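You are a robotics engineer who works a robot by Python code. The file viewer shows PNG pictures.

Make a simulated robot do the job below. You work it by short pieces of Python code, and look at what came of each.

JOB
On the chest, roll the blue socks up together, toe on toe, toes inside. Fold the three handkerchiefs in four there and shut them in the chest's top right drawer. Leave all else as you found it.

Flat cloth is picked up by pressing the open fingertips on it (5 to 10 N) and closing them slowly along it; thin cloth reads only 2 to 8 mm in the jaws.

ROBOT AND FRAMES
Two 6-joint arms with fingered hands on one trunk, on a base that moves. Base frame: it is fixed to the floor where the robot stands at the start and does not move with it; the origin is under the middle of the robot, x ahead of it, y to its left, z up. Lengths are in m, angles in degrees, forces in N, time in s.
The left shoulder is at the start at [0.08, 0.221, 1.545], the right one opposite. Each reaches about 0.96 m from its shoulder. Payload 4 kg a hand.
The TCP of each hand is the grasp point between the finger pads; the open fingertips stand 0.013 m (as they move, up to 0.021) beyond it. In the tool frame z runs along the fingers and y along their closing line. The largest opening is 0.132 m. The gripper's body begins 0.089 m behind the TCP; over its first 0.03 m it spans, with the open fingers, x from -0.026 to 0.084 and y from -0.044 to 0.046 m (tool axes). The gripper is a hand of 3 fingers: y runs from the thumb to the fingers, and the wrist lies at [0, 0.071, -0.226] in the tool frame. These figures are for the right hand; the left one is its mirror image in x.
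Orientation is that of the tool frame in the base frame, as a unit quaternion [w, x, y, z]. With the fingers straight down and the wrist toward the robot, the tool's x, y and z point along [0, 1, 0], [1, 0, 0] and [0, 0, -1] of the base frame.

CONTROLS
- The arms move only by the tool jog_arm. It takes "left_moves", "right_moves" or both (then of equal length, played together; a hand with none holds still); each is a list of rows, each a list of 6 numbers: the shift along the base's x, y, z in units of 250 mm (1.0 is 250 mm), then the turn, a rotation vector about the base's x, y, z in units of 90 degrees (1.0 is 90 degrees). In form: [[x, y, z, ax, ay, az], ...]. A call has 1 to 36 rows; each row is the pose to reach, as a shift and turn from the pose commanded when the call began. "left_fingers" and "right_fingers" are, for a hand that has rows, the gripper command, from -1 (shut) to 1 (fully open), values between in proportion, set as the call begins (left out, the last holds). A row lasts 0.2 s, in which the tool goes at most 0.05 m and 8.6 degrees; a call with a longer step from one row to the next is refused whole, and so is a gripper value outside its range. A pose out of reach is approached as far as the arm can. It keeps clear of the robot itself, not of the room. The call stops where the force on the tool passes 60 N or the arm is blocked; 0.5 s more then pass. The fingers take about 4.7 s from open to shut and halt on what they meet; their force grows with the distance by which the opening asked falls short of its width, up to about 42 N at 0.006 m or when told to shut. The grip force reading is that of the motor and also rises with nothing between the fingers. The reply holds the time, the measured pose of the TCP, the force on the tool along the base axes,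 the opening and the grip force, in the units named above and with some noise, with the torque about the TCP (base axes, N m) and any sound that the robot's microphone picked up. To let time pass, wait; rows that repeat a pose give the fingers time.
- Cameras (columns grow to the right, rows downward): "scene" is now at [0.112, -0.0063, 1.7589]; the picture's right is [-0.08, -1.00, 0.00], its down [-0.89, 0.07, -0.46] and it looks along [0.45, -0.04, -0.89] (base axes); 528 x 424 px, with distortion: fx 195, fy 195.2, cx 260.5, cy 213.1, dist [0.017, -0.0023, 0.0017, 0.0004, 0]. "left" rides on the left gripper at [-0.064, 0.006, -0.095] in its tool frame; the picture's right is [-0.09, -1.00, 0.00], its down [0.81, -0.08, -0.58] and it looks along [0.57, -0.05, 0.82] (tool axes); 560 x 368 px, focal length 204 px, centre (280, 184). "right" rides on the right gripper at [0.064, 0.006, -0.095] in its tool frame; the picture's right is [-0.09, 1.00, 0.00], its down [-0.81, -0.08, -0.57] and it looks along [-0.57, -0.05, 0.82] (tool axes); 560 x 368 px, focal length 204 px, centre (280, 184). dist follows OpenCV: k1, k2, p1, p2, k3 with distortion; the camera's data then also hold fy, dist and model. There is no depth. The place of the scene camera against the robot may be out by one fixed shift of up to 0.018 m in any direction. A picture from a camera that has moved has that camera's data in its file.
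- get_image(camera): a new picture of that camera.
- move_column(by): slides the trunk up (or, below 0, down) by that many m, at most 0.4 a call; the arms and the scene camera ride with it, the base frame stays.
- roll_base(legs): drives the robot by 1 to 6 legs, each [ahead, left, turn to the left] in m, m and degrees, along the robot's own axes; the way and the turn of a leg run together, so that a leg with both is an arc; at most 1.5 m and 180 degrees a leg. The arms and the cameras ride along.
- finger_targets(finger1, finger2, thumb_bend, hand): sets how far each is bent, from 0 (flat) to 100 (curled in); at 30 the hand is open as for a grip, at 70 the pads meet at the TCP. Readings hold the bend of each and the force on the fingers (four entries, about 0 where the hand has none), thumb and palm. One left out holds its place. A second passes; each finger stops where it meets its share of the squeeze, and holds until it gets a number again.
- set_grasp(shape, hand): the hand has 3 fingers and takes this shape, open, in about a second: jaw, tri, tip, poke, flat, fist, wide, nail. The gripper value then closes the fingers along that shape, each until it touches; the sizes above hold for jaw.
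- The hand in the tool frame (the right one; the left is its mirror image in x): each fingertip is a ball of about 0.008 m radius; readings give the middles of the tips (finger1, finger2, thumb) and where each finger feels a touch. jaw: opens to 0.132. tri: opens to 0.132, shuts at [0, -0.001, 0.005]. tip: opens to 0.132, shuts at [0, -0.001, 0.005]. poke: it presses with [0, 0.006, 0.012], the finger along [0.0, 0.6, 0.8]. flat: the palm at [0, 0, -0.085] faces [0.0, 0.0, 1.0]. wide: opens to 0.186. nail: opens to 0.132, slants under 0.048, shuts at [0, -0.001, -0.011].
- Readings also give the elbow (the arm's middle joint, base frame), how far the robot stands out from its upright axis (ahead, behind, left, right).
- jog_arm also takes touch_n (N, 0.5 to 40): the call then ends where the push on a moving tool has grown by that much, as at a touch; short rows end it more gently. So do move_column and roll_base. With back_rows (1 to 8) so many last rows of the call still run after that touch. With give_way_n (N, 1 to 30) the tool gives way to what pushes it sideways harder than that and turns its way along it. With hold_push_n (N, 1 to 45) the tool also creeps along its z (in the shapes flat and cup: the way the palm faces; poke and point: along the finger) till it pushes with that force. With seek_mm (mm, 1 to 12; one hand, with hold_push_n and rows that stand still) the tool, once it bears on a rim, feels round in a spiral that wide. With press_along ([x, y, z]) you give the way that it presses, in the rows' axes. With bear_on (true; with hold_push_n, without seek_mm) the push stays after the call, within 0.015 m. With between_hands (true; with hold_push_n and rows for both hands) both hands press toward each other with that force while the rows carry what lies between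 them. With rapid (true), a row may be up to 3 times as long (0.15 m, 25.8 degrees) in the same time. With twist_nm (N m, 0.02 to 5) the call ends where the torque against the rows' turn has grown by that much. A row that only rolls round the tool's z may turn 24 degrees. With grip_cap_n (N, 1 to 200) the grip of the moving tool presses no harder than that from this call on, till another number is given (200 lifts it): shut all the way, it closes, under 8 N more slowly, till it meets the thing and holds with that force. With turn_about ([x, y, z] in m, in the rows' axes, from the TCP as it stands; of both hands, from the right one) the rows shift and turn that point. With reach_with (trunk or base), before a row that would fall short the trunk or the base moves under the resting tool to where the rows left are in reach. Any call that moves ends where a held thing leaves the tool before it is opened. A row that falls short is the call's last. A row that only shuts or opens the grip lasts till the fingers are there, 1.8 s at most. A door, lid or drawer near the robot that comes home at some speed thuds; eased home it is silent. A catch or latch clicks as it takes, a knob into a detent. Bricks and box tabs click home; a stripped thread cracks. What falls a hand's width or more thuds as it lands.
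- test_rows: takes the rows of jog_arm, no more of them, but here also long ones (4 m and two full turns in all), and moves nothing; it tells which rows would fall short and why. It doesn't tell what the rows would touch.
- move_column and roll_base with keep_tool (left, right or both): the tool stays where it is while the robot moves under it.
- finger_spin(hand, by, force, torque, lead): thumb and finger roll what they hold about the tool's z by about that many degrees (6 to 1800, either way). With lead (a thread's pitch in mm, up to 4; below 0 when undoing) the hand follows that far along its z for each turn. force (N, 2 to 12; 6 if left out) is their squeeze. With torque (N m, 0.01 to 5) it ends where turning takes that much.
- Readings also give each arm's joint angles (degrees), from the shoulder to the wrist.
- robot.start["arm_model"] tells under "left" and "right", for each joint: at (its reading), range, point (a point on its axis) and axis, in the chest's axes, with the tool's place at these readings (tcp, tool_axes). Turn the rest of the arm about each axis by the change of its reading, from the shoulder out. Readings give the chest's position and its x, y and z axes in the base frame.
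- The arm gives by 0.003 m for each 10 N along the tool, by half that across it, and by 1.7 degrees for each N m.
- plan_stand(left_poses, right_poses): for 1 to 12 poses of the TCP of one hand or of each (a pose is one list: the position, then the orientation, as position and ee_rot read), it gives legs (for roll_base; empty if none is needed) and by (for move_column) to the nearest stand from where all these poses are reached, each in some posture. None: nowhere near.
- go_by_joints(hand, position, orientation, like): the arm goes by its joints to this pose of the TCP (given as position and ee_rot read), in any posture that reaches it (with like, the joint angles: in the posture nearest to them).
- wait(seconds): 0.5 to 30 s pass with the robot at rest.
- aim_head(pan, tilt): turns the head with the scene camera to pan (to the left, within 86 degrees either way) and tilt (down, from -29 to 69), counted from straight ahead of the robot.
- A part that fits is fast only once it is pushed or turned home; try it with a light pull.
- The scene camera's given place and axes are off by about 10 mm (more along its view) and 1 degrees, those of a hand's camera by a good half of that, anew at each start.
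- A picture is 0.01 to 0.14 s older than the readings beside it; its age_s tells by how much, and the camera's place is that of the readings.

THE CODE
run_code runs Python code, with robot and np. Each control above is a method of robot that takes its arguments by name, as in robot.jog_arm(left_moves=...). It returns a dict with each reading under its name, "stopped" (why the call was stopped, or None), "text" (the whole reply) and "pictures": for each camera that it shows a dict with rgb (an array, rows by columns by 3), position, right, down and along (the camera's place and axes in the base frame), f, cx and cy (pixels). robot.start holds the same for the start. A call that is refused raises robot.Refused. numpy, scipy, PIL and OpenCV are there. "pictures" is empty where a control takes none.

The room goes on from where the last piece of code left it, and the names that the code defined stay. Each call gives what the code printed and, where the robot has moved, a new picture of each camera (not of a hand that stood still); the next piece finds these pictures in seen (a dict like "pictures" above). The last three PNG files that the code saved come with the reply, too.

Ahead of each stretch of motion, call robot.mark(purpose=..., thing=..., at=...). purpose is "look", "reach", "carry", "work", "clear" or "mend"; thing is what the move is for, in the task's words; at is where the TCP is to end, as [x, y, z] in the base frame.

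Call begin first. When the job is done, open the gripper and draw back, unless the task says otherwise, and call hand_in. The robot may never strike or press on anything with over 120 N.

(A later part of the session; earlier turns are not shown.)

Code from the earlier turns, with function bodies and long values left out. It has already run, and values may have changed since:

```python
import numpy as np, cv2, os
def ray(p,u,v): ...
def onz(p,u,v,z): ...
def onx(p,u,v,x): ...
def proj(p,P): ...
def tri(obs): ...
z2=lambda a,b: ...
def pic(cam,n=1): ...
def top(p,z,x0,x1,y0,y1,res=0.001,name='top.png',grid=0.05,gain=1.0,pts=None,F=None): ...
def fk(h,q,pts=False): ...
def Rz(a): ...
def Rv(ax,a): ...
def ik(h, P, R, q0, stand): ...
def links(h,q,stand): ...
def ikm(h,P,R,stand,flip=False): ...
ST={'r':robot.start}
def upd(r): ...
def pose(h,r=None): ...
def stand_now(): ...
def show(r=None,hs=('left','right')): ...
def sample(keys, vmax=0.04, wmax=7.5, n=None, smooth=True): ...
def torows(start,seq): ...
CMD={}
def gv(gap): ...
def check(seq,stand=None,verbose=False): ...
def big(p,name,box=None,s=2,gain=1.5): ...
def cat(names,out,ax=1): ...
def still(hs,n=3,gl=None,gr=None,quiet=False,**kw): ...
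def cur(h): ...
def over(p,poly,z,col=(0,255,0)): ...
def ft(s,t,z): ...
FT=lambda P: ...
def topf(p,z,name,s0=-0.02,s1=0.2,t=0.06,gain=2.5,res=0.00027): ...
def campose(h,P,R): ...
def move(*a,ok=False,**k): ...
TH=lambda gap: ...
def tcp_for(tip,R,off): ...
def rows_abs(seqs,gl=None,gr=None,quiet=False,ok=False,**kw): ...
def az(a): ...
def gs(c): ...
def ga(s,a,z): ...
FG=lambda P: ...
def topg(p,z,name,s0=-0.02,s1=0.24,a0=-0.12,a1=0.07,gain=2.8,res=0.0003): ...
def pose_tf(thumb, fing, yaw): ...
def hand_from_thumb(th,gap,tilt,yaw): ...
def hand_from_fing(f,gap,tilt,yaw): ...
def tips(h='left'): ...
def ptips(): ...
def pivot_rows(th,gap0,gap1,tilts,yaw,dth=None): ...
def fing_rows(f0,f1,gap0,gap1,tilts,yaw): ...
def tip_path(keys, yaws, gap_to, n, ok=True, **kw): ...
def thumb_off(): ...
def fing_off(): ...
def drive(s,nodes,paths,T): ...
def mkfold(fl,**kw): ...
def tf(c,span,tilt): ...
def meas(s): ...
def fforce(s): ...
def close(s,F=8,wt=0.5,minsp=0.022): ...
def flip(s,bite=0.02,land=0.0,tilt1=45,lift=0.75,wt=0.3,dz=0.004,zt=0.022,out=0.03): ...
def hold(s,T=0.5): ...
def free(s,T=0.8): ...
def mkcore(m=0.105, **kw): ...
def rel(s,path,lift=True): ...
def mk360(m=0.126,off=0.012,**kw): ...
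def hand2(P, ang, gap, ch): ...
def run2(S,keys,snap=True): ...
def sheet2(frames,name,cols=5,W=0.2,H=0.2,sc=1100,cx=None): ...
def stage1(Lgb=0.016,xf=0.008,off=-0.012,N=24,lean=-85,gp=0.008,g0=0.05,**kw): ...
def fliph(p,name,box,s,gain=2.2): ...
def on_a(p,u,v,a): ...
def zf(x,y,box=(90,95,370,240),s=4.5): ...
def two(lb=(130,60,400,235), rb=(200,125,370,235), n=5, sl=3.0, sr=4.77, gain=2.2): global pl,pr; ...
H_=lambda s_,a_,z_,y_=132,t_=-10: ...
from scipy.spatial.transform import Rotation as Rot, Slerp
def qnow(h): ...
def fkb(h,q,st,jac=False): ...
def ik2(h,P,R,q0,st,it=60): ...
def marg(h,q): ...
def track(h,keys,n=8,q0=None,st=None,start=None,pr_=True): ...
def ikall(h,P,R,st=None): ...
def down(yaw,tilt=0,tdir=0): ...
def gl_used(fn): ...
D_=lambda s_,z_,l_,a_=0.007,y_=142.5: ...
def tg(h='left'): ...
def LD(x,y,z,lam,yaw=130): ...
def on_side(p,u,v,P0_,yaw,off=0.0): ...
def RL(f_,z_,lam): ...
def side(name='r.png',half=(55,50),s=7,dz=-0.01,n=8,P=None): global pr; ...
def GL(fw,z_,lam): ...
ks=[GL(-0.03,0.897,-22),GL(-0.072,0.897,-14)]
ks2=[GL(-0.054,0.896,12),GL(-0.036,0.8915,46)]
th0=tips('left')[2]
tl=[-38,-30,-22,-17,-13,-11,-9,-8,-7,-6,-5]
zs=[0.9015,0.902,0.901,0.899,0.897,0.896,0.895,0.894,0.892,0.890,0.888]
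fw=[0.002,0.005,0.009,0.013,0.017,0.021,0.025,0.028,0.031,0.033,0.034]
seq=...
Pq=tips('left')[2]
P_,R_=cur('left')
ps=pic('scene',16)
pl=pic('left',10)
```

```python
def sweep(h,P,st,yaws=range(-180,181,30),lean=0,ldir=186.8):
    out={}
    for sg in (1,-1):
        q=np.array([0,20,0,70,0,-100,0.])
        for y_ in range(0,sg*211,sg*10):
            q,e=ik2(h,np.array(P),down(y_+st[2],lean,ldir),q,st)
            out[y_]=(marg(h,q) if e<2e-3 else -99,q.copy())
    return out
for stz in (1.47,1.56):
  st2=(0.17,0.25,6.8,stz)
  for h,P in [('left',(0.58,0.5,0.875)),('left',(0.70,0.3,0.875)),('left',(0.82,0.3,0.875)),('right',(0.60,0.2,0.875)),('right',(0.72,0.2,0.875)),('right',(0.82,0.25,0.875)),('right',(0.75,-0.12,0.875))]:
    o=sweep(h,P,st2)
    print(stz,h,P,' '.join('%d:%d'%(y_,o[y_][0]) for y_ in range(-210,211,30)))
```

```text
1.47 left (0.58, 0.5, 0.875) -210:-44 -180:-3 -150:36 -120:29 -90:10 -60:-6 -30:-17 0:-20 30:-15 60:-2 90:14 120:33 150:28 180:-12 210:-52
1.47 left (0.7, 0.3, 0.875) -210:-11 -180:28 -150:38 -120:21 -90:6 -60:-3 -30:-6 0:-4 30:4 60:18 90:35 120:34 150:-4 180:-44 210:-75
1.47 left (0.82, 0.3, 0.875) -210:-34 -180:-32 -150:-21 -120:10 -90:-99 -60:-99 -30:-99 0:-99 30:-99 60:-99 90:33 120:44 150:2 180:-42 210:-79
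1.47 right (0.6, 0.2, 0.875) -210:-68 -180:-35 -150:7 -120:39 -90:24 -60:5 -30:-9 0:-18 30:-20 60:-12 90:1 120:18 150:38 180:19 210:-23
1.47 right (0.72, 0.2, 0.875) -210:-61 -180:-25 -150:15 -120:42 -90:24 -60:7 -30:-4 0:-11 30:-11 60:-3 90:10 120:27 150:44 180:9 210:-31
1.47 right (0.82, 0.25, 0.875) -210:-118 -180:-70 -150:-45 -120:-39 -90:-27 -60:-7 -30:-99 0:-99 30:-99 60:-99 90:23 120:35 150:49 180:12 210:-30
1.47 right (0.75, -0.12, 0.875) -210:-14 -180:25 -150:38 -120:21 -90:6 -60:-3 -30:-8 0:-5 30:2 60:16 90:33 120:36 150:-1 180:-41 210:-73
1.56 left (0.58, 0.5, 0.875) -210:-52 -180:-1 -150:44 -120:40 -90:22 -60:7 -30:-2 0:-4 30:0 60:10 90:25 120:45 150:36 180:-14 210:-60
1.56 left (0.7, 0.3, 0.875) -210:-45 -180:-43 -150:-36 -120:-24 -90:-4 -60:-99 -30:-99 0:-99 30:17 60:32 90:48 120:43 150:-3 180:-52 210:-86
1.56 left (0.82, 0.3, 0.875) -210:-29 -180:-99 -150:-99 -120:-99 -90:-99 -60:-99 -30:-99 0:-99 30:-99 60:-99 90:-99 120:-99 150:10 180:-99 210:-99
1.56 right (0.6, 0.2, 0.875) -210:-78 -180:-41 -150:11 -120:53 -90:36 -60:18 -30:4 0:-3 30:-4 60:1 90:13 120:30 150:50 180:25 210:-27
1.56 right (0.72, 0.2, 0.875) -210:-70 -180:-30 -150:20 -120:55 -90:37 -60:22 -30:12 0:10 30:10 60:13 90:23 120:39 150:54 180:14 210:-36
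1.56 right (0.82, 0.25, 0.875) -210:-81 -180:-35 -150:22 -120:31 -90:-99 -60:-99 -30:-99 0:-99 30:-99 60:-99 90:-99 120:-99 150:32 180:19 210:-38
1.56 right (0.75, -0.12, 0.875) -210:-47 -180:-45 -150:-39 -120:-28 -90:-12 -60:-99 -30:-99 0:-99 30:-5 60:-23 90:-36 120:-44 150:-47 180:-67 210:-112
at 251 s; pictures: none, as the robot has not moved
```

```python
def to_now(P,R,st_new,st_now=None):
    s0=st_now or stand_now()
    Bn=Rot.from_euler('z',st_new[2],degrees=True).as_matrix(); B0=Rot.from_euler('z',s0[2],degrees=True).as_matrix(); T_=B0@Bn.T
    return T_@(np.array(P)-[st_new[0],st_new[1],0])+[s0[0],s0[1],0], T_@R
def leg_to(st_new):
    s0=stand_now(); dth=st_new[2]-s0[2]; dv=np.array([st_new[0]-s0[0],st_new[1]-s0[1],0])
    v_=Rot.from_euler('z',-(s0[2]+dth/2),degrees=True).apply(dv)
    return [float(v_[0]),float(v_[1]),float(dth)]
stn=(0.17,0.25,6.8)
kl=to_now([0.66,0.46,1.07],down(110),stn); kr=to_now([0.69,0.23,1.08],down(105),stn)
print(kl[0],kr[0],leg_to(stn))
track('left',[kl]); track('right',[(cur('right')[0]+[0,0,0.06],down(145,25,237)),kr])
```

```text
[0.5687 0.7055 1.07  ] [0.662  0.4932 1.08  ] [-0.017758286647797886, -0.11573630914857552, -16.3]
   left [0.569 0.705 1.07 ] [   0   14  114   42 -111  125] err 0.000 dq 6 margin 4 elbow [0.26 0.65 1.12] wrist [0.53 0.76 1.3 ]
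   right [0.515 0.425 0.995] [-42 -25 135 -43 -93 -80] err 0.000 dq 2 margin 12 elbow [0.26 0.08 1.11] wrist [0.4  0.39 1.2 ]
   right [0.662 0.493 1.08 ] [ -26   22  104  -50 -127 -103] err 0.000 dq 6 margin -12 elbow [0.43 0.33 1.14] wrist [0.63 0.55 1.31]
at 251 s; pictures: none, as the robot has not moved
```

```python
kl=to_now([0.69,0.41,1.03],down(128),stn); kr=to_now([0.68,0.21,1.02],down(130),stn)
kl1=(np.array([0.67,0.66,1.01]),down(132)); kr1=(np.array([0.55,0.43,1.0]),down(148,18,237))
track('left',[kl1,kl]); track('right',[kr1,kr])
robot.mark(purpose='reach',thing='white handkerchief',at=[0.68,0.21,1.02])
move([kl1,kl],[kr1,kr],gl=0.05,gr=0.09,vmax=0.025,quiet=True)
r=upd(robot.roll_base(legs=[leg_to(stn)])); CMD.clear(); show()
pl=pic('left',8); pr=pic('right',8)
big(pl,'l.png',None,2,2.0); big(pr,'r.png',None,2,2.0)
```

```text
left [0.67 0.66 1.01] [-10  20  93  34 -91 127] err 0.000 dq 3 margin 24 elbow [0.3  0.64 1.13] wrist [0.62 0.71 1.24]
   left [0.611 0.666 1.03 ] [ -9  12 109  30 -93 139] err 0.000 dq 2 margin 22 elbow [0.25 0.63 1.11] wrist [0.55 0.71 1.26]
   right [0.55 0.43 1.  ] [-34 -16 132 -40 -96 -95] err 0.000 dq 4 margin 15 elbow [0.28 0.14 1.1 ] wrist [0.45 0.41 1.21]
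   right [0.658 0.471 1.02 ] [ -25   11  108  -42 -107 -116] err 0.000 dq 4 margin 8 elbow [0.39 0.27 1.11] wrist [0.6  0.51 1.25]
t 255.9 stopped None stand [0.1718, 0.2494, 7.0] 1.4703
  left [0.6896 0.4083 1.0302] yaw 128 z [-0.  0. -1.] F [-0.3, -0.1, 0.1] gap 0.0501 gf 0.0 ff [0.0, 0.0, 0.1, 0.0, 0.0, 0.1] q [-8.7, 11.6, 0.0, 109.9, 29.5, -92.7, 139.1]
  right [0.6801 0.2083 1.0209] yaw 130 z [ 0.  0. -1.] F [-0.1, 0.2, 0.2] gap 0.0904 gf 0.0 ff [0.1, 0.1, 0.1, 0.1, 0.1, 0.0] q [-25.1, 10.8, 0.0, 109.3, -42.0, -107.5, -115.9]
at 256 s; pictures: scene, right, left, l.png, r.png
```

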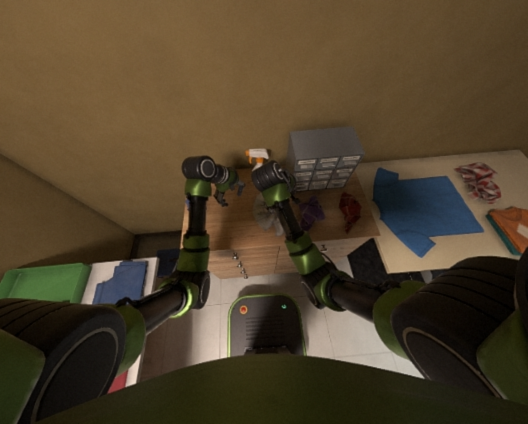

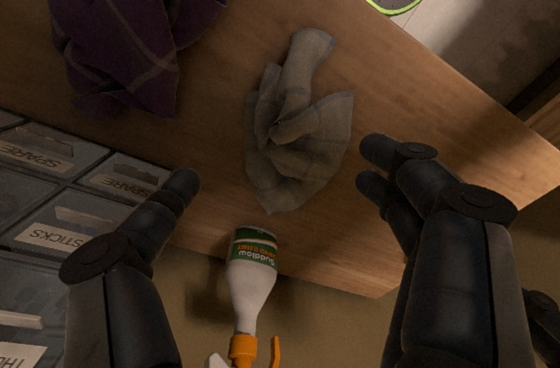

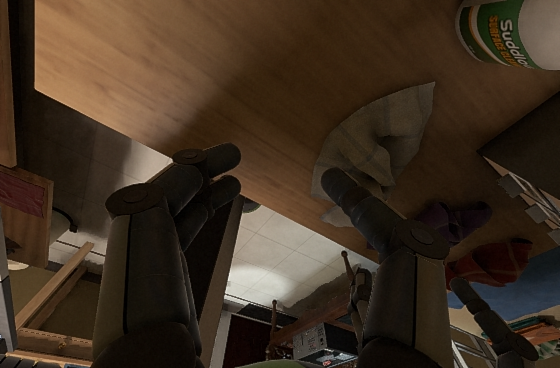

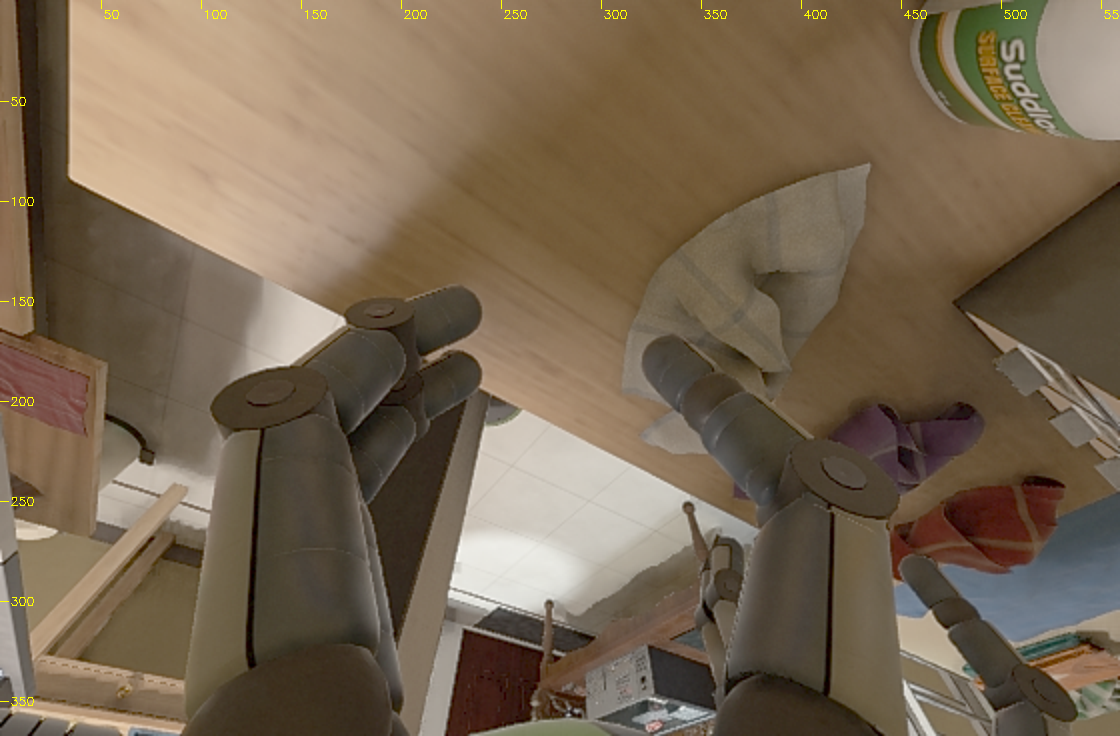

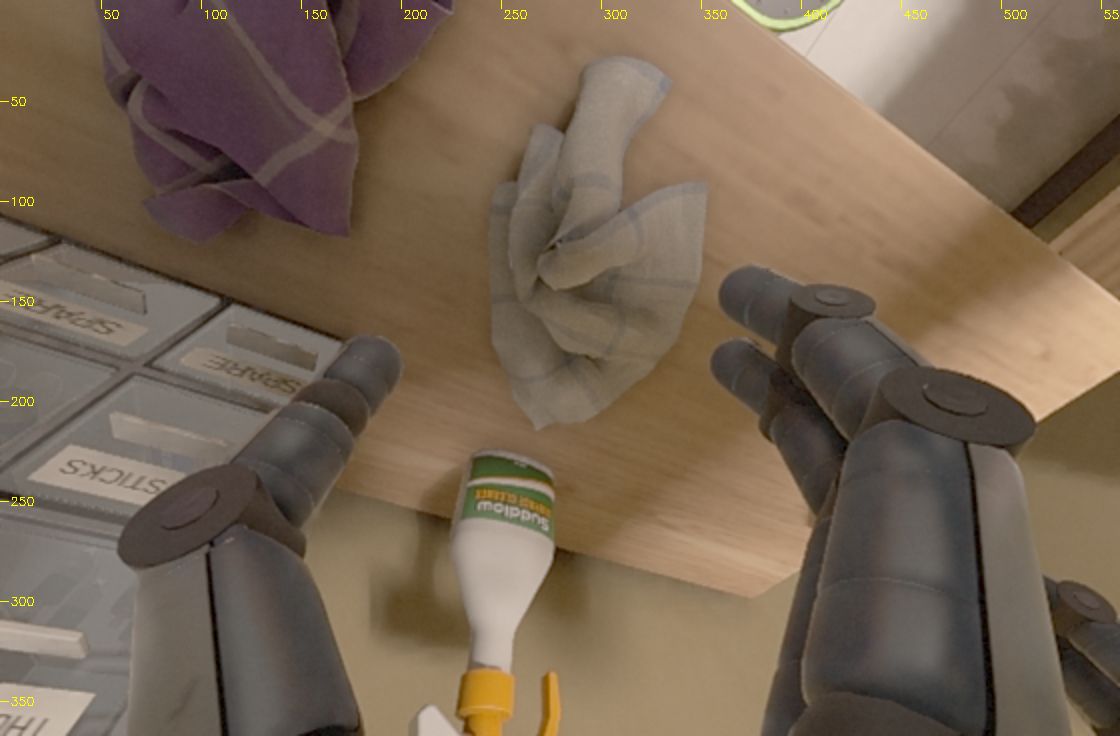

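```python
def rayd(p,u,v):
    d_=ray(p,u,v); return np.array(d_[1] if isinstance(d_,tuple) else d_)
def tri2(*obs):
    A_=np.zeros((3,3));b_=np.zeros(3)
    for p,u,v in obs:
        d_=rayd(p,u,v); d_=d_/np.linalg.norm(d_); M_=np.eye(3)-np.outer(d_,d_); A_+=M_; b_+=M_@np.array(p['position'])
    X=np.linalg.solve(A_,b_)
    return X.round(4),[round(float(np.linalg.norm(np.cross(X-np.array(p['position']),rayd(p,u,v)/np.linalg.norm(rayd(p,u,v))))),4) for p,u,v in obs]
print('A',tri2((pl,435,82),(pr,268.5,215)))
print('B',tri2((pl,311,194),(pr,354,92)))
print('bottle?',onz(pl,480,62,0.858))
print('cabinet corner',tri2((pl,477,150.5),(pr,110,149)))
print('chest corner',onz(pl,34.5,89,0.858))
top(pl,0.864,0.55,0.90,0.12,0.40,0.0005,'a.png',0.02,2.5); top(pr,0.864,0.55,0.90,0.12,0.40,0.0005,'b.png',0.02,2.5); cat(['a.png','b.png'],'t.png')
big(pr,'r.png',(235,15,370,225),5,2.5)
```

```text
A (array([0.8327, 0.2949, 0.8646]), [0.0029, 0.0029])
B (array([0.619 , 0.2723, 0.8568]), [0.0001, 0.0001])
bottle? [0.8758 0.2766 0.858 ]
cabinet corner (array([0.8881, 0.0438, 0.7882]), [0.0325, 0.0325])
chest corner [0.4959 0.6359 0.858 ]
at 256 s; pictures: t.png, r.png
```

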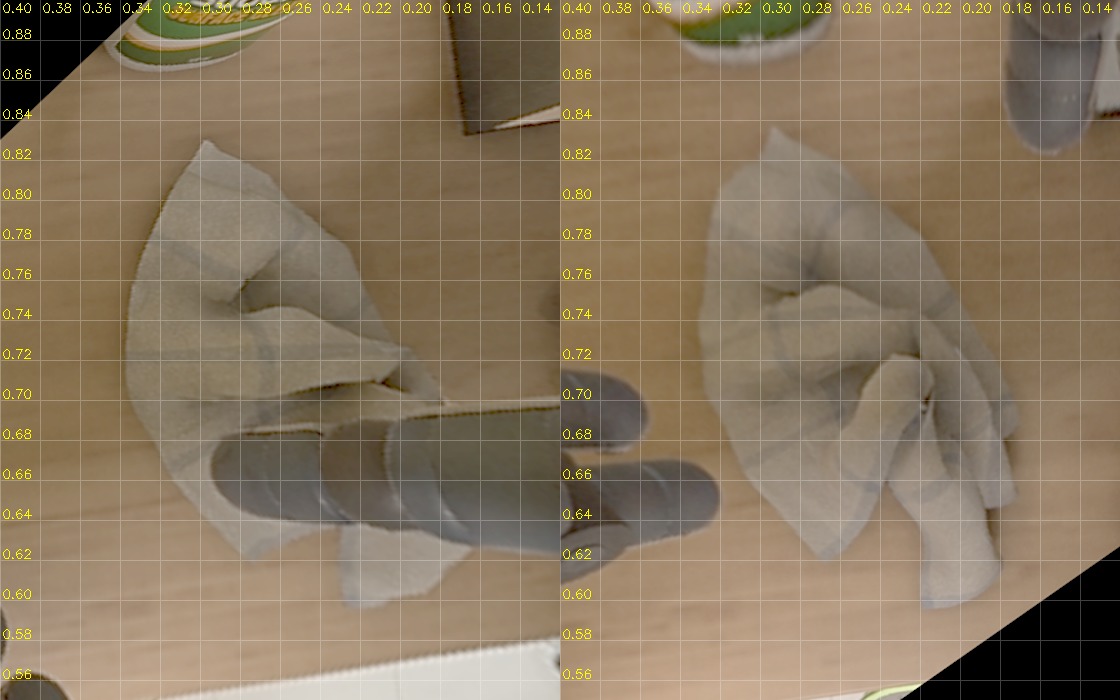

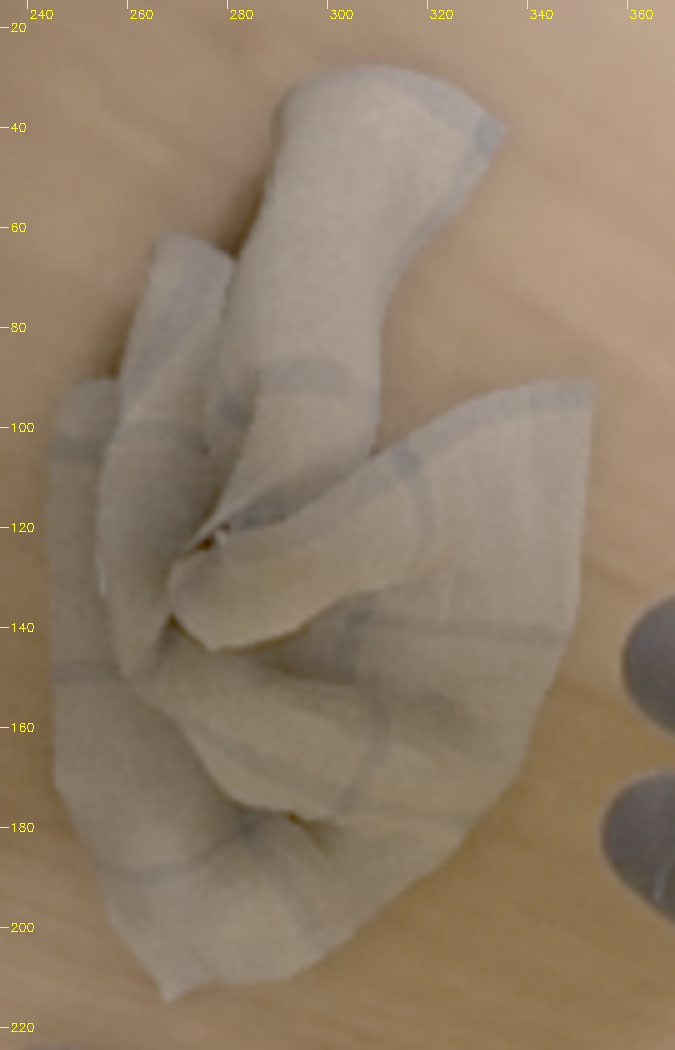

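```python
ZT=0.8755
def press_close(hs,push=7.0,n=2):
    r=still(hs,n=3,hold_push_n=push,quiet=True)
    z0={h:pose(h)[0][2] for h in hs}
    r=still(hs,n=n,gl=0.0 if 'left' in hs else None,gr=0.0 if 'right' in hs else None,hold_push_n=push)
    print('touch z',z0)
    return r
B_=np.array([0.668,0.2662,ZT])
kl=[(np.array([0.672,0.34,0.97]),down(140)),(B_+[0,0.004,0.035],down(149)),(B_+[0,0,0.006],down(149))]
kr=[(np.array([0.725,0.165,1.03]),down(140)),(np.array([0.755,0.15,1.02]),down(150)),(np.array([0.757,0.15,1.018]),down(151))]
track('left',kl);track('right',kr)
robot.mark(purpose='reach',thing='near corner of the white handkerchief',at=list(map(float,B_)))
move(kl[:2],kr[:2],gl=0.035,gr=0.036,vmax=0.03)
pl=pic('left',6); pr=pic('right',6)
top(pl,0.860,0.58,0.78,0.18,0.36,0.0003,'a.png',0.02,2.8); top(pr,0.860,0.58,0.78,0.18,0.36,0.0003,'b.png',0.02,2.5); cat(['a.png','b.png'],'t.png')
print(np.round(tips('left'),4))
```

```text
left [0.672 0.34  0.97 ] [-20   6 106  18 -76 154] err 0.000 dq 2 margin 18 elbow [0.3  0.46 1.1 ] wrist [0.62 0.39 1.2 ]
   left [0.668 0.27  0.91 ] [-31   7  95   5 -62 172] err 0.000 dq 2 margin 0 elbow [0.29 0.44 1.1 ] wrist [0.61 0.31 1.14]
   left [0.668 0.266 0.882] [-31   7  90   5 -57 172] err 0.000 dq 1 margin 0 elbow [0.29 0.44 1.1 ] wrist [0.61 0.3  1.11]
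   right [0.725 0.165 1.03 ] [ -16   13  108  -36  -98 -129] err 0.000 dq 2 margin 9 elbow [0.38 0.09 1.11] wrist [0.67 0.21 1.26]
   right [0.755 0.15  1.02 ] [ -12   14  105  -29  -90 -138] err 0.000 dq 1 margin 18 elbow [0.39 0.08 1.12] wrist [0.69 0.19 1.25]
   right [0.757 0.15  1.018] [ -12   14  104  -29  -89 -139] err 0.000 dq 0 margin 25 elbow [0.39 0.08 1.12] wrist [0.7  0.18 1.24]
t 257.9 stopped None stand [0.1717, 0.2496, 7.0] 1.4703
  left [0.668  0.2718 0.9097] yaw 149 z [ 0. -0. -1.] F [-0.5, 0.5, -0.1] gap 0.0339 gf 0.0 ff [0.1, 0.0, 0.0, 0.0, 0.1, 0.0] q [-30.8, 6.2, 0.0, 95.9, 5.1, -62.2, 172.1]
  right [0.7548 0.1515 1.0194] yaw 150 z [-0. -0. -1.] F [-0.2, -0.2, 0.0] gap 0.037 gf 0.0 ff [0.1, 0.0, 0.1, 0.1, 0.0, 0.0] q [-12.4, 13.6, 0.0, 105.2, -29.3, -90.2, -138.3]
[[0.6529 0.2956 0.9047]
 [0.6393 0.2749 0.9045]
 [0.6901 0.2589 0.9049]]
at 258 s; pictures: scene, right, left, t.png
```

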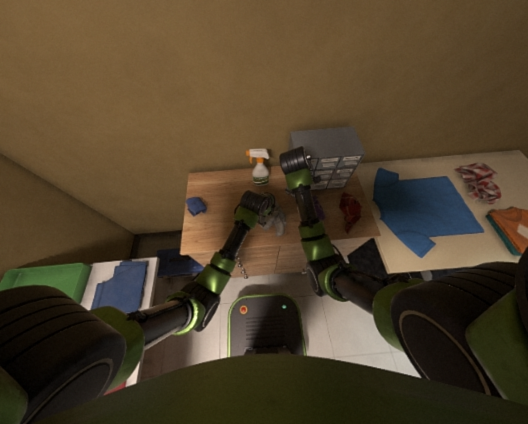

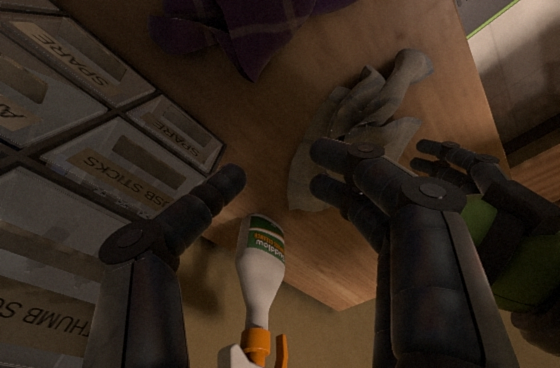

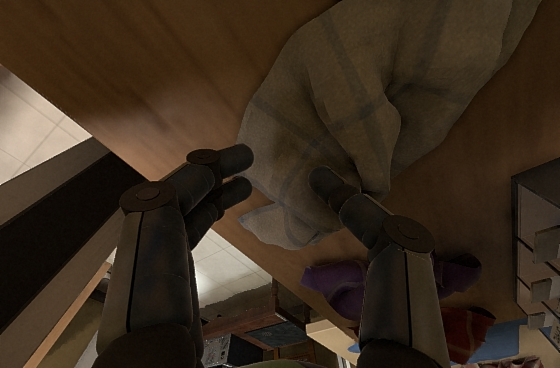

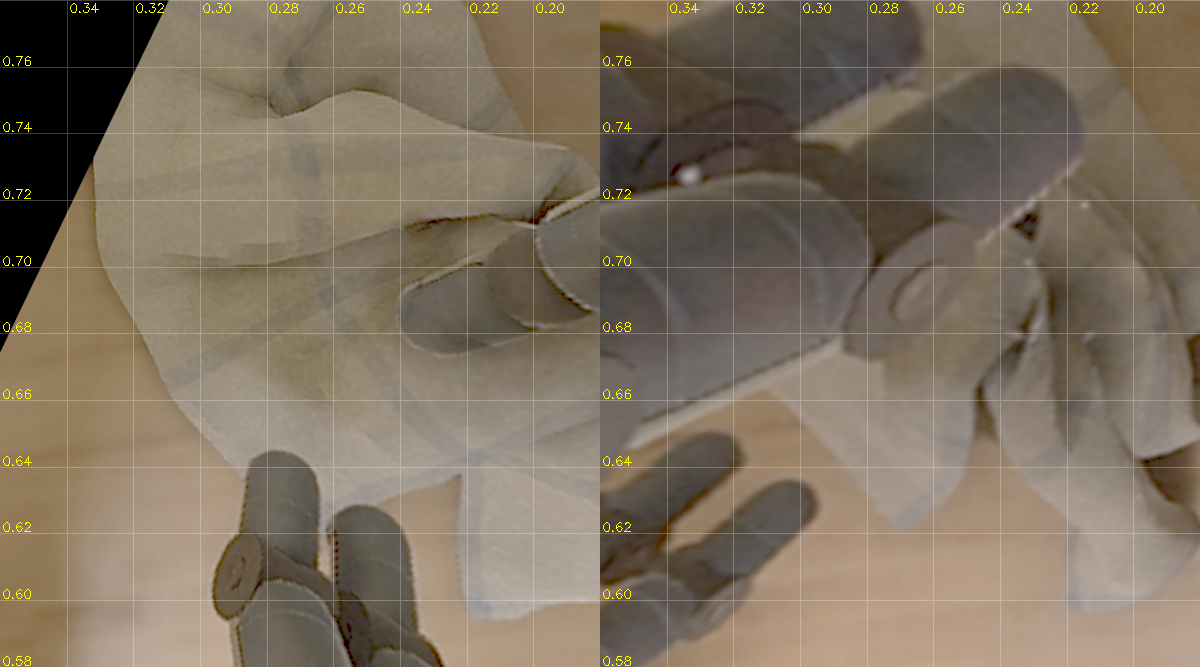

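```python
B_=np.array([0.670,0.2705,ZT])
move([(B_+[0,0,0.005],down(145))],vmax=0.012,quiet=True)
press_close(['left'])
pl=pic('left',6); pr=pic('right',6)
big(pl,'l.png',(170,20,450,260),3,2.6); big(pr,'r.png',(280,30,480,220),4,2.6)
```

```text
t 262.9 stopped None stand [0.1717, 0.2496, 7.0] 1.4703
  left [0.6711 0.2721 0.8757] yaw 145 z [ 0. -0. -1.] F [0.3, 0.0, 5.7] gap 0.0 gf 20.1 ff [0.0, 0.0, 0.0, 0.0, 0.0, 0.0] q [-29.9, 6.5, 0.0, 89.9, 9.1, -56.9, 166.0]
touch z {'left': np.float64(0.8747)}
at 263 s; pictures: scene, left, l.png, r.png
```

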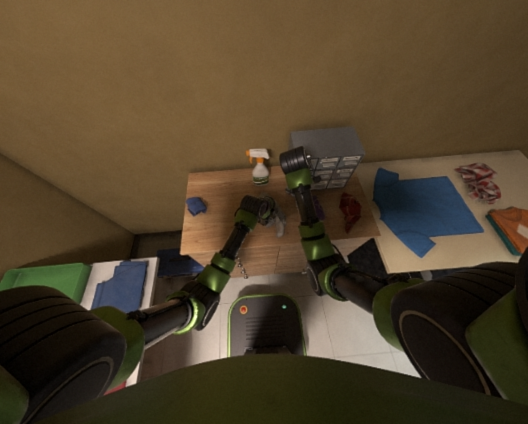

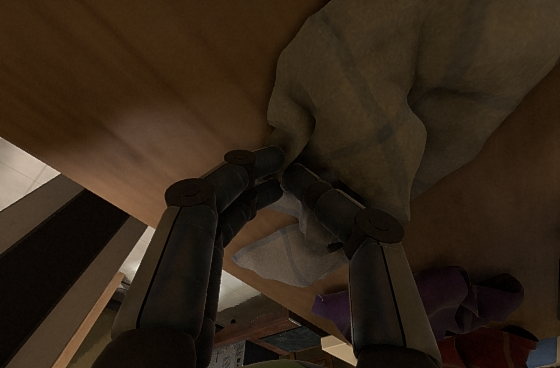

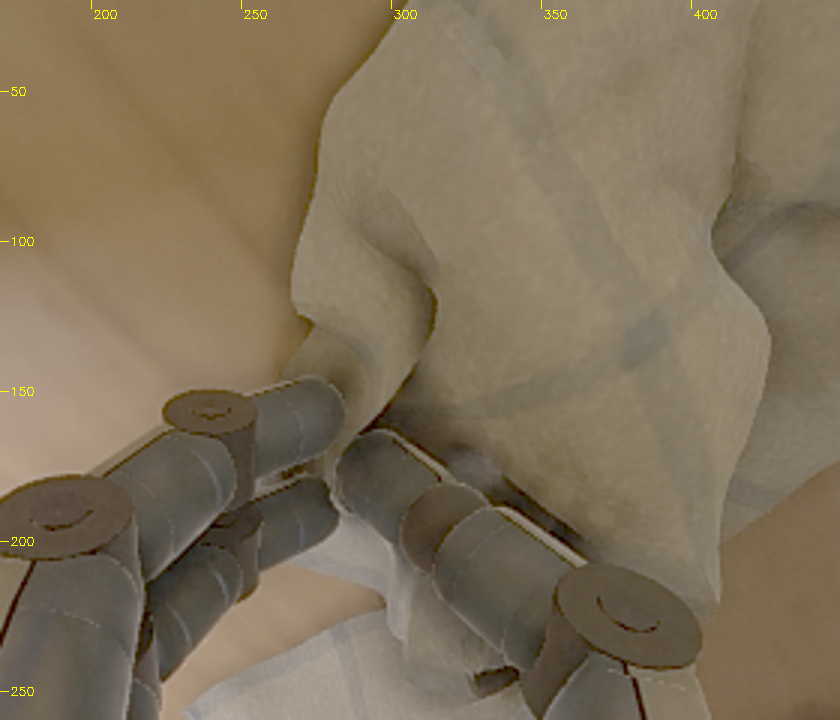

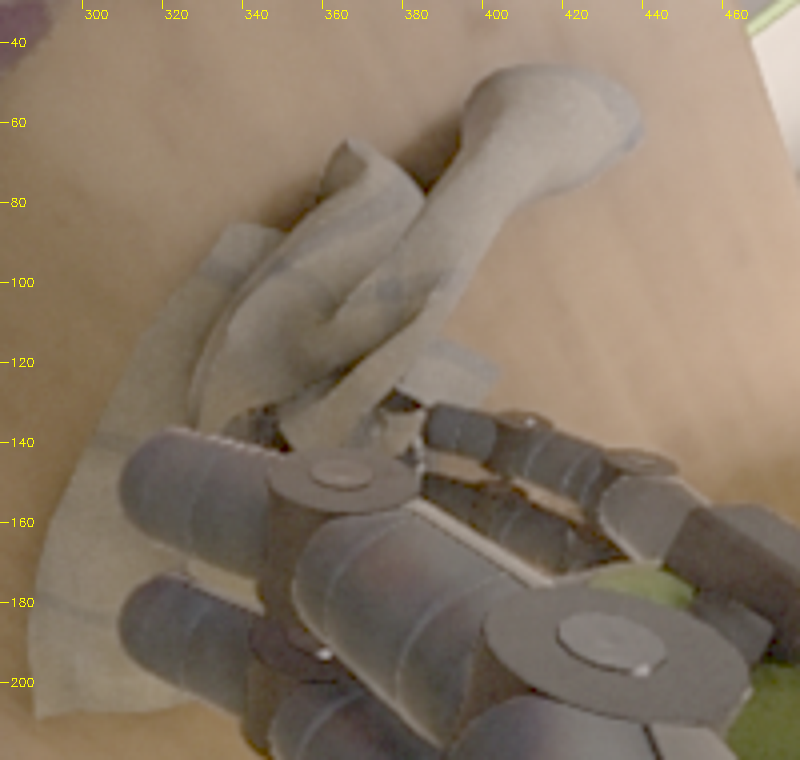

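```python
P_=pose('left')[0]
robot.mark(purpose='work',thing='white handkerchief: draw the near corner out to the left',at=[0.63,0.45,0.91])
move([(P_+[-0.002,0.006,0.02],down(144)),(P_+[-0.012,0.05,0.035],down(140))],vmax=0.015)
pl=pic('left',6); pr=pic('right',6)
big(pl,'l.png',(170,20,450,260),3,2.6); big(pr,'r.png',(280,30,480,220),4,2.6)
```

```text
t 264.7 stopped None stand [0.1717, 0.2496, 7.0] 1.4703
  left [0.6576 0.3225 0.9095] yaw 140 z [-0.  0. -1.] F [0.1, -0.3, 0.0] gap 0.0 gf 20.1 ff [0.0, 0.0, 0.0, 0.0, 0.1, 0.0] q [-23.3, 2.8, 0.0, 100.0, 16.1, -66.5, 154.7]
at 265 s; pictures: scene, left, l.png, r.png
```

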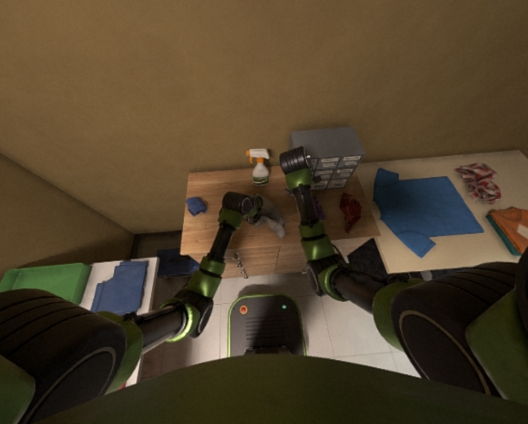

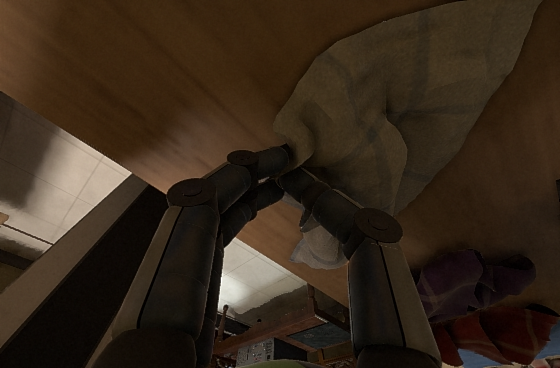

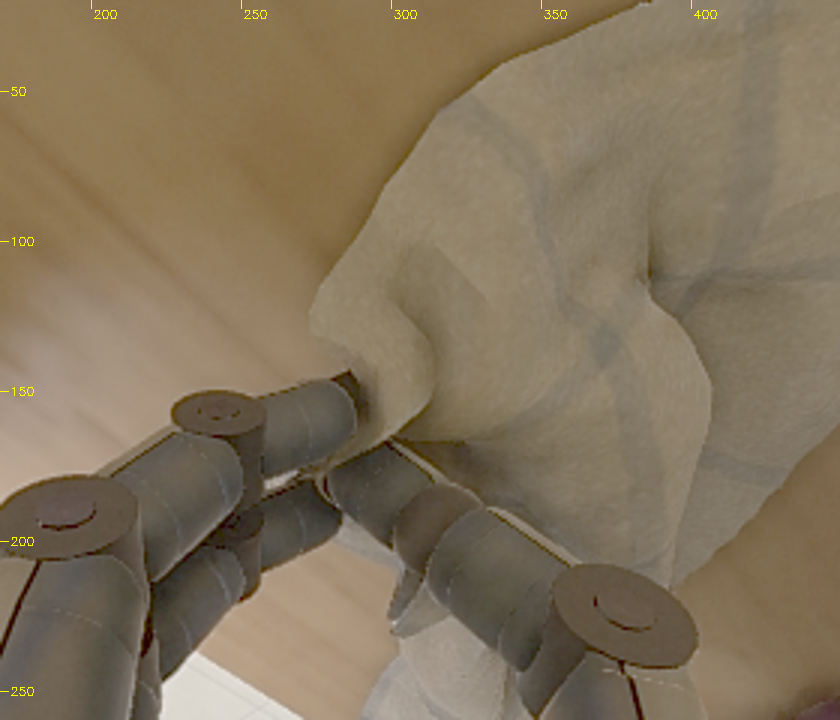

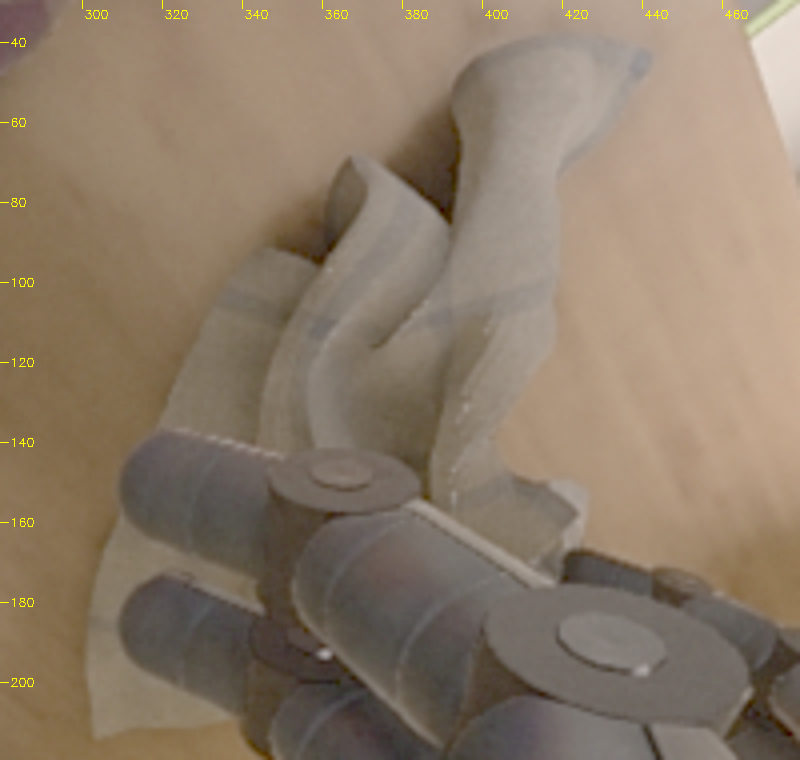

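```python
kl=[(np.array([0.645,0.39,0.91]),down(128)),(np.array([0.63,0.47,0.905]),down(115))]
kr=[(np.array([0.765,0.19,1.0]),down(150)),(np.array([0.775,0.25,0.97]),down(150))]
track('left',kl);track('right',kr)
move(kl,kr,vmax=0.02)
pl=pic('left',6); pr=pic('right',6)
top(pl,0.860,0.55,0.90,0.18,0.52,0.0006,'a.png',0.02,2.8); top(pr,0.860,0.55,0.90,0.18,0.52,0.0006,'b.png',0.02,2.5); cat(['a.png','b.png'],'t.png')
big(pr,'r.png',None,2,2.4)
```

```text
left [0.645 0.39  0.91 ] [-12   0 102  29 -75 132] err 0.000 dq 3 margin 20 elbow [0.26 0.48 1.1 ] wrist [0.6  0.45 1.14]
   left [0.63  0.47  0.905] [  1   1 101  38 -89 110] err 0.000 dq 3 margin 26 elbow [0.26 0.48 1.1 ] wrist [0.6  0.53 1.13]
   right [0.765 0.19  1.   ] [ -16   16   98  -31  -88 -133] err 0.000 dq 1 margin 25 elbow [0.4  0.1  1.12] wrist [0.7  0.23 1.23]
   right [0.775 0.25  0.97 ] [ -22   20   87  -34  -85 -124] err 0.000 dq 2 margin 28 elbow [0.42 0.12 1.13] wrist [0.71 0.29 1.2 ]
t 267.7 stopped None stand [0.1717, 0.2496, 7.0] 1.4703
  left [0.6286 0.4706 0.9036] yaw 115 z [-0.  0. -1.] F [-0.2, -0.4, 0.1] gap 0.0 gf 20.5 ff [0.0, 0.0, 0.1, 0.1, 0.0, 0.0] q [1.3, 0.0, 0.0, 102.2, 37.8, -88.8, 110.5]
  right [0.7757 0.2514 0.9697] yaw 150 z [-0. -0. -1.] F [-0.2, 0.0, 0.1] gap 0.037 gf 0.1 ff [0.1, 0.1, 0.1, 0.0, 0.1, 0.1] q [-22.3, 20.2, 0.0, 87.0, -33.7, -85.0, -124.5]
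at 268 s; pictures: scene, right, left, t.png, r.png
```

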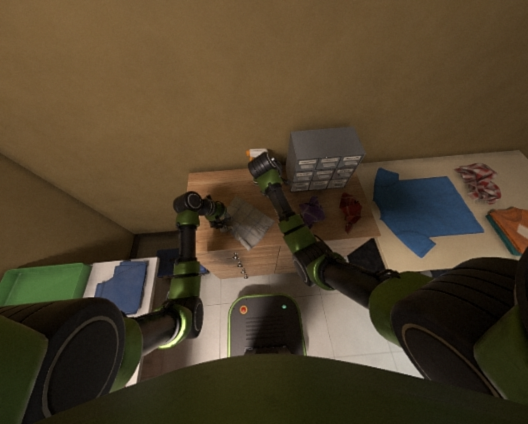

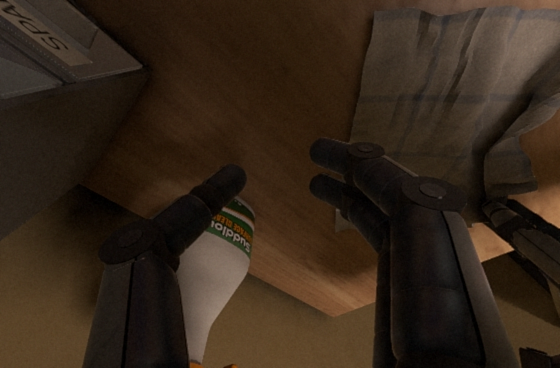

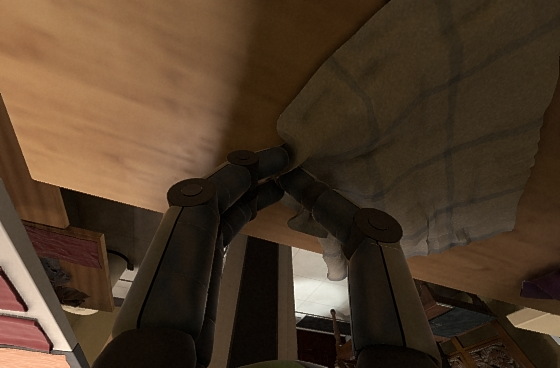

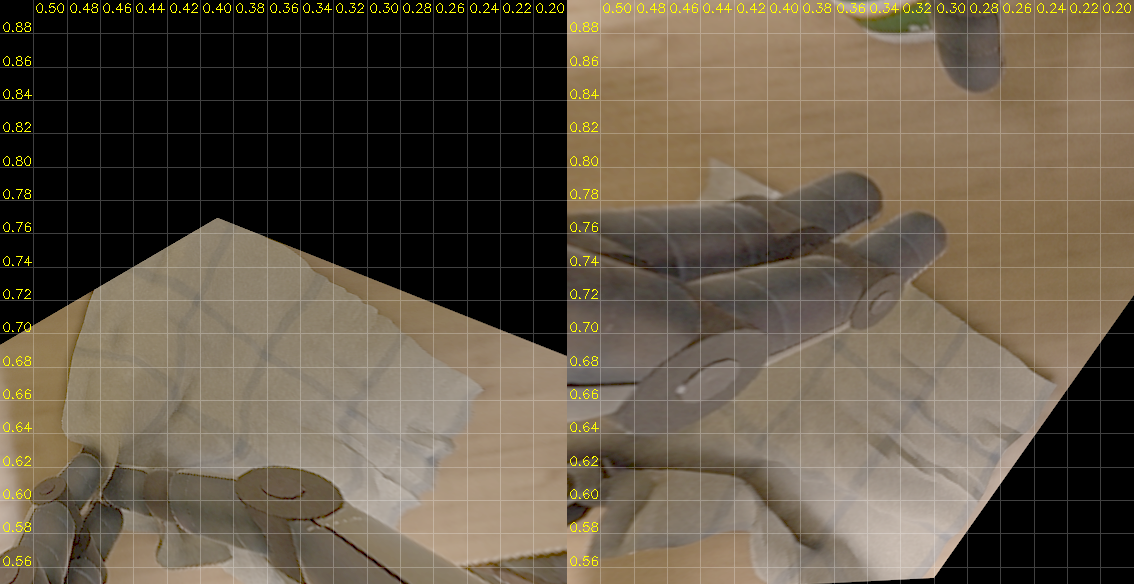

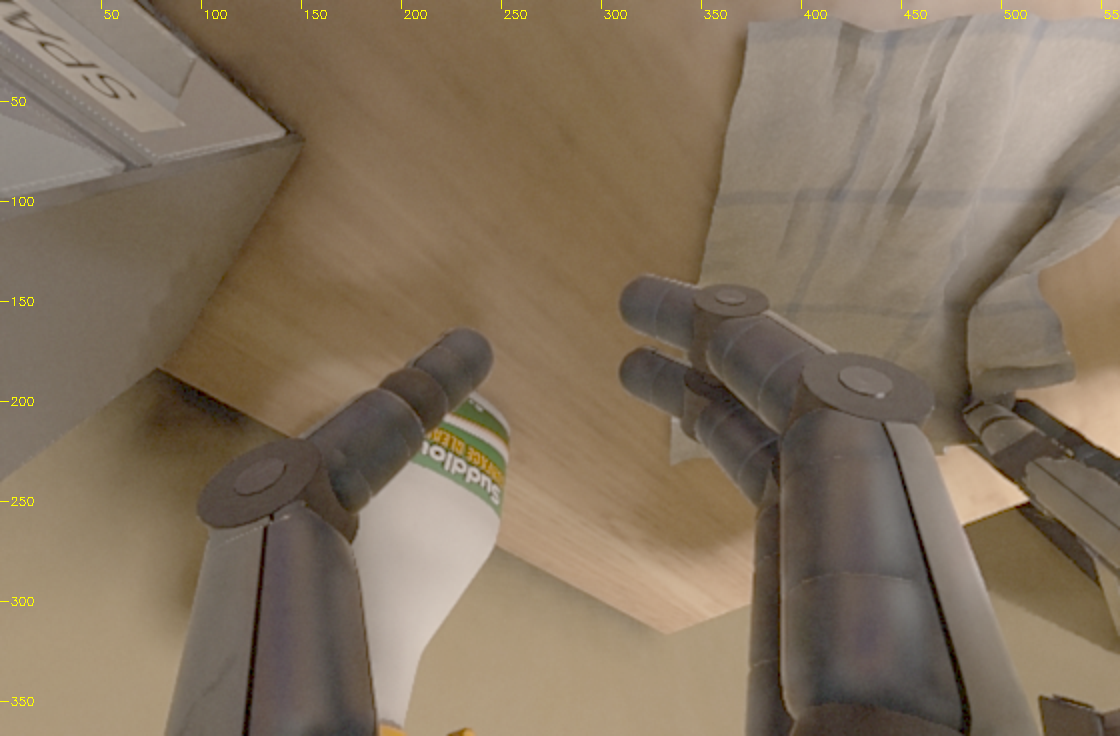

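```python
robot.mark(purpose='work',thing='white handkerchief: lay the corner flat',at=[0.622,0.497,0.876])
move([(np.array([0.624,0.49,0.888]),down(122)),(np.array([0.622,0.497,0.8765]),down(125))],[(np.array([0.72,0.26,0.975]),down(150)),(np.array([0.665,0.27,0.98]),down(150))],vmax=0.012,quiet=True)
still(['left'],n=1,gl=0.04)
robot.mark(purpose='reach',thing='middle line of the white handkerchief',at=[0.69,0.45,0.8755])
move([(np.array([0.624,0.495,0.91]),down(127)),(np.array([0.675,0.47,0.975]),down(145))],vmax=0.025)
pl=pic('left',8); pr=pic('right',8)
top(pl,0.860,0.48,0.86,0.20,0.58,0.0006,'a.png',0.02,2.8); top(pr,0.860,0.48,0.86,0.20,0.58,0.0006,'b.png',0.02,2.5); cat(['a.png','b.png'],'t.png')
ps=pic('scene',12); top(ps,0.86,0.46,0.88,0.16,0.60,0.0006,'s.png',0.02,2.0)
```

```text
t 271.4 stopped None stand [0.1717, 0.2496, 7.0] 1.4703
  left [0.6222 0.4972 0.8764] yaw 125 z [-0. -0. -1.] F [-0.4, -0.1, 0.0] gap 0.0412 gf 0.1 ff [0.0, 0.0, 0.0, 0.0, 0.0, 0.0] q [5.1, -2.1, 0.0, 99.8, 37.0, -81.8, 112.6]
t 273.2 stopped None stand [0.1718, 0.2496, 7.0] 1.4703
  left [0.6754 0.4699 0.9752] yaw 145 z [-0.   -0.01 -1.  ] F [-0.4, 0.2, 0.3] gap 0.0412 gf 0.1 ff [0.1, 0.1, 0.1, 0.1, 0.0, 0.1] q [-2.3, 4.6, 0.0, 109.0, 24.7, -81.6, 143.8]
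at 273 s; pictures: scene, right, left, t.png, s.png
```

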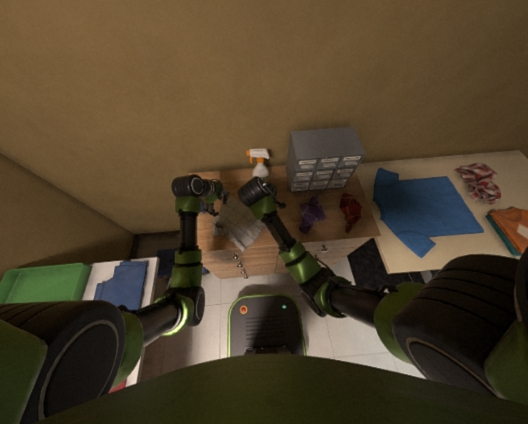

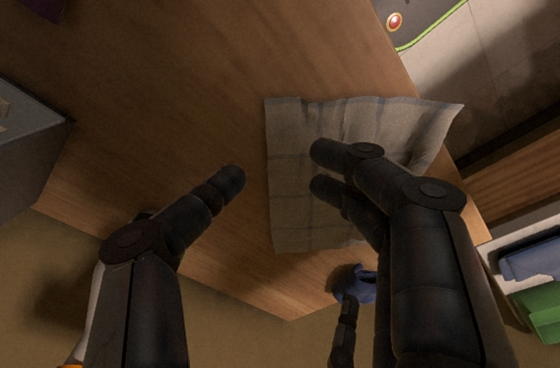

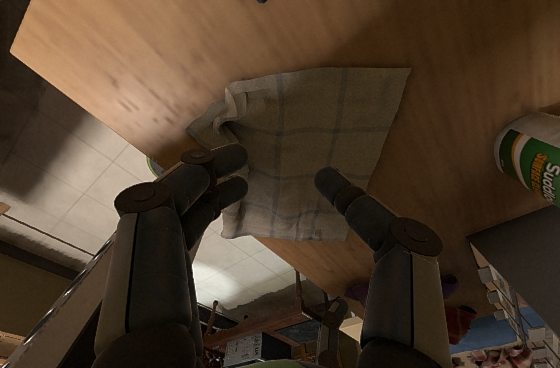

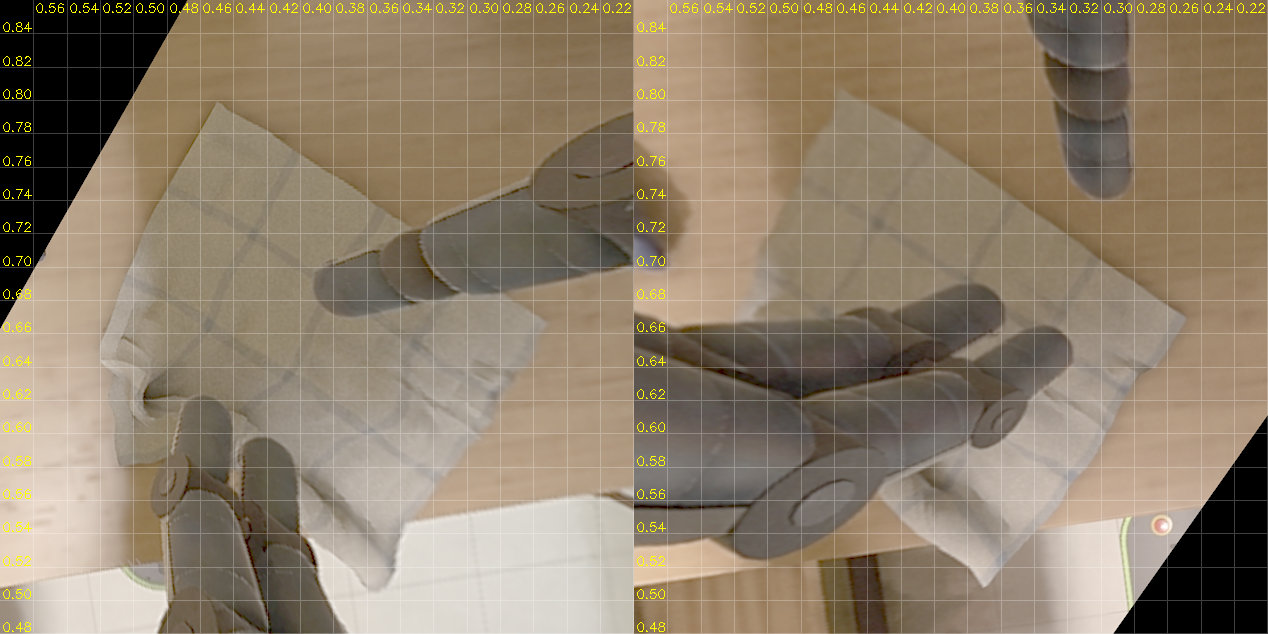

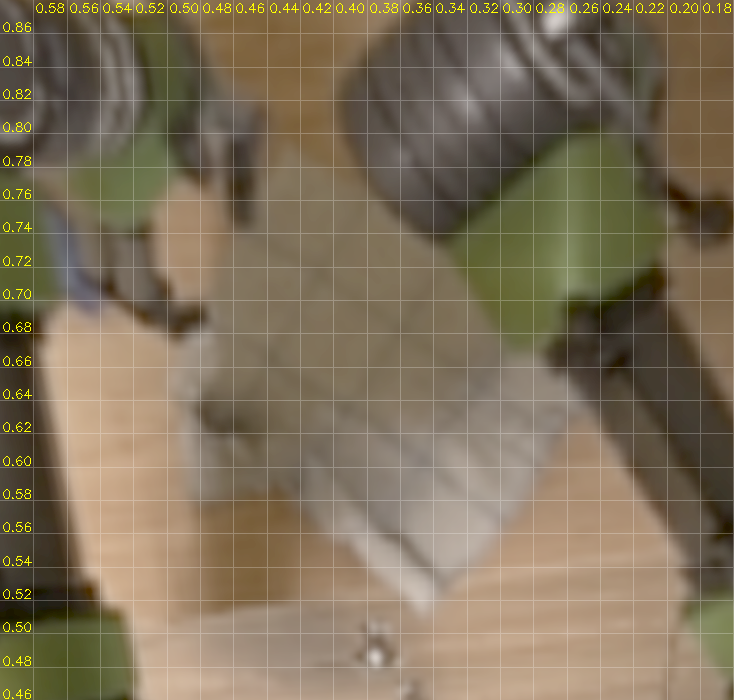

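```python
pl=pic('left',16); pr=pic('right',16)
def enh(name,lo=2,hi=99.5):
    im=cv2.imread(name).astype(float); g_=im.mean(2); a_,b_=np.percentile(g_[g_>5],[lo,hi]); cv2.imwrite(name,np.clip((im-a_*0.9)/(b_-a_*0.9)*255,0,255).astype(np.uint8))
big(pl,'l.png',(170,55,425,255),4,2.6); big(pr,'r.png',(250,80,480,265),4.5,2.4); enh('l.png',10,97); enh('r.png',10,97)
```

```text
at 273 s; pictures: l.png, r.png
```

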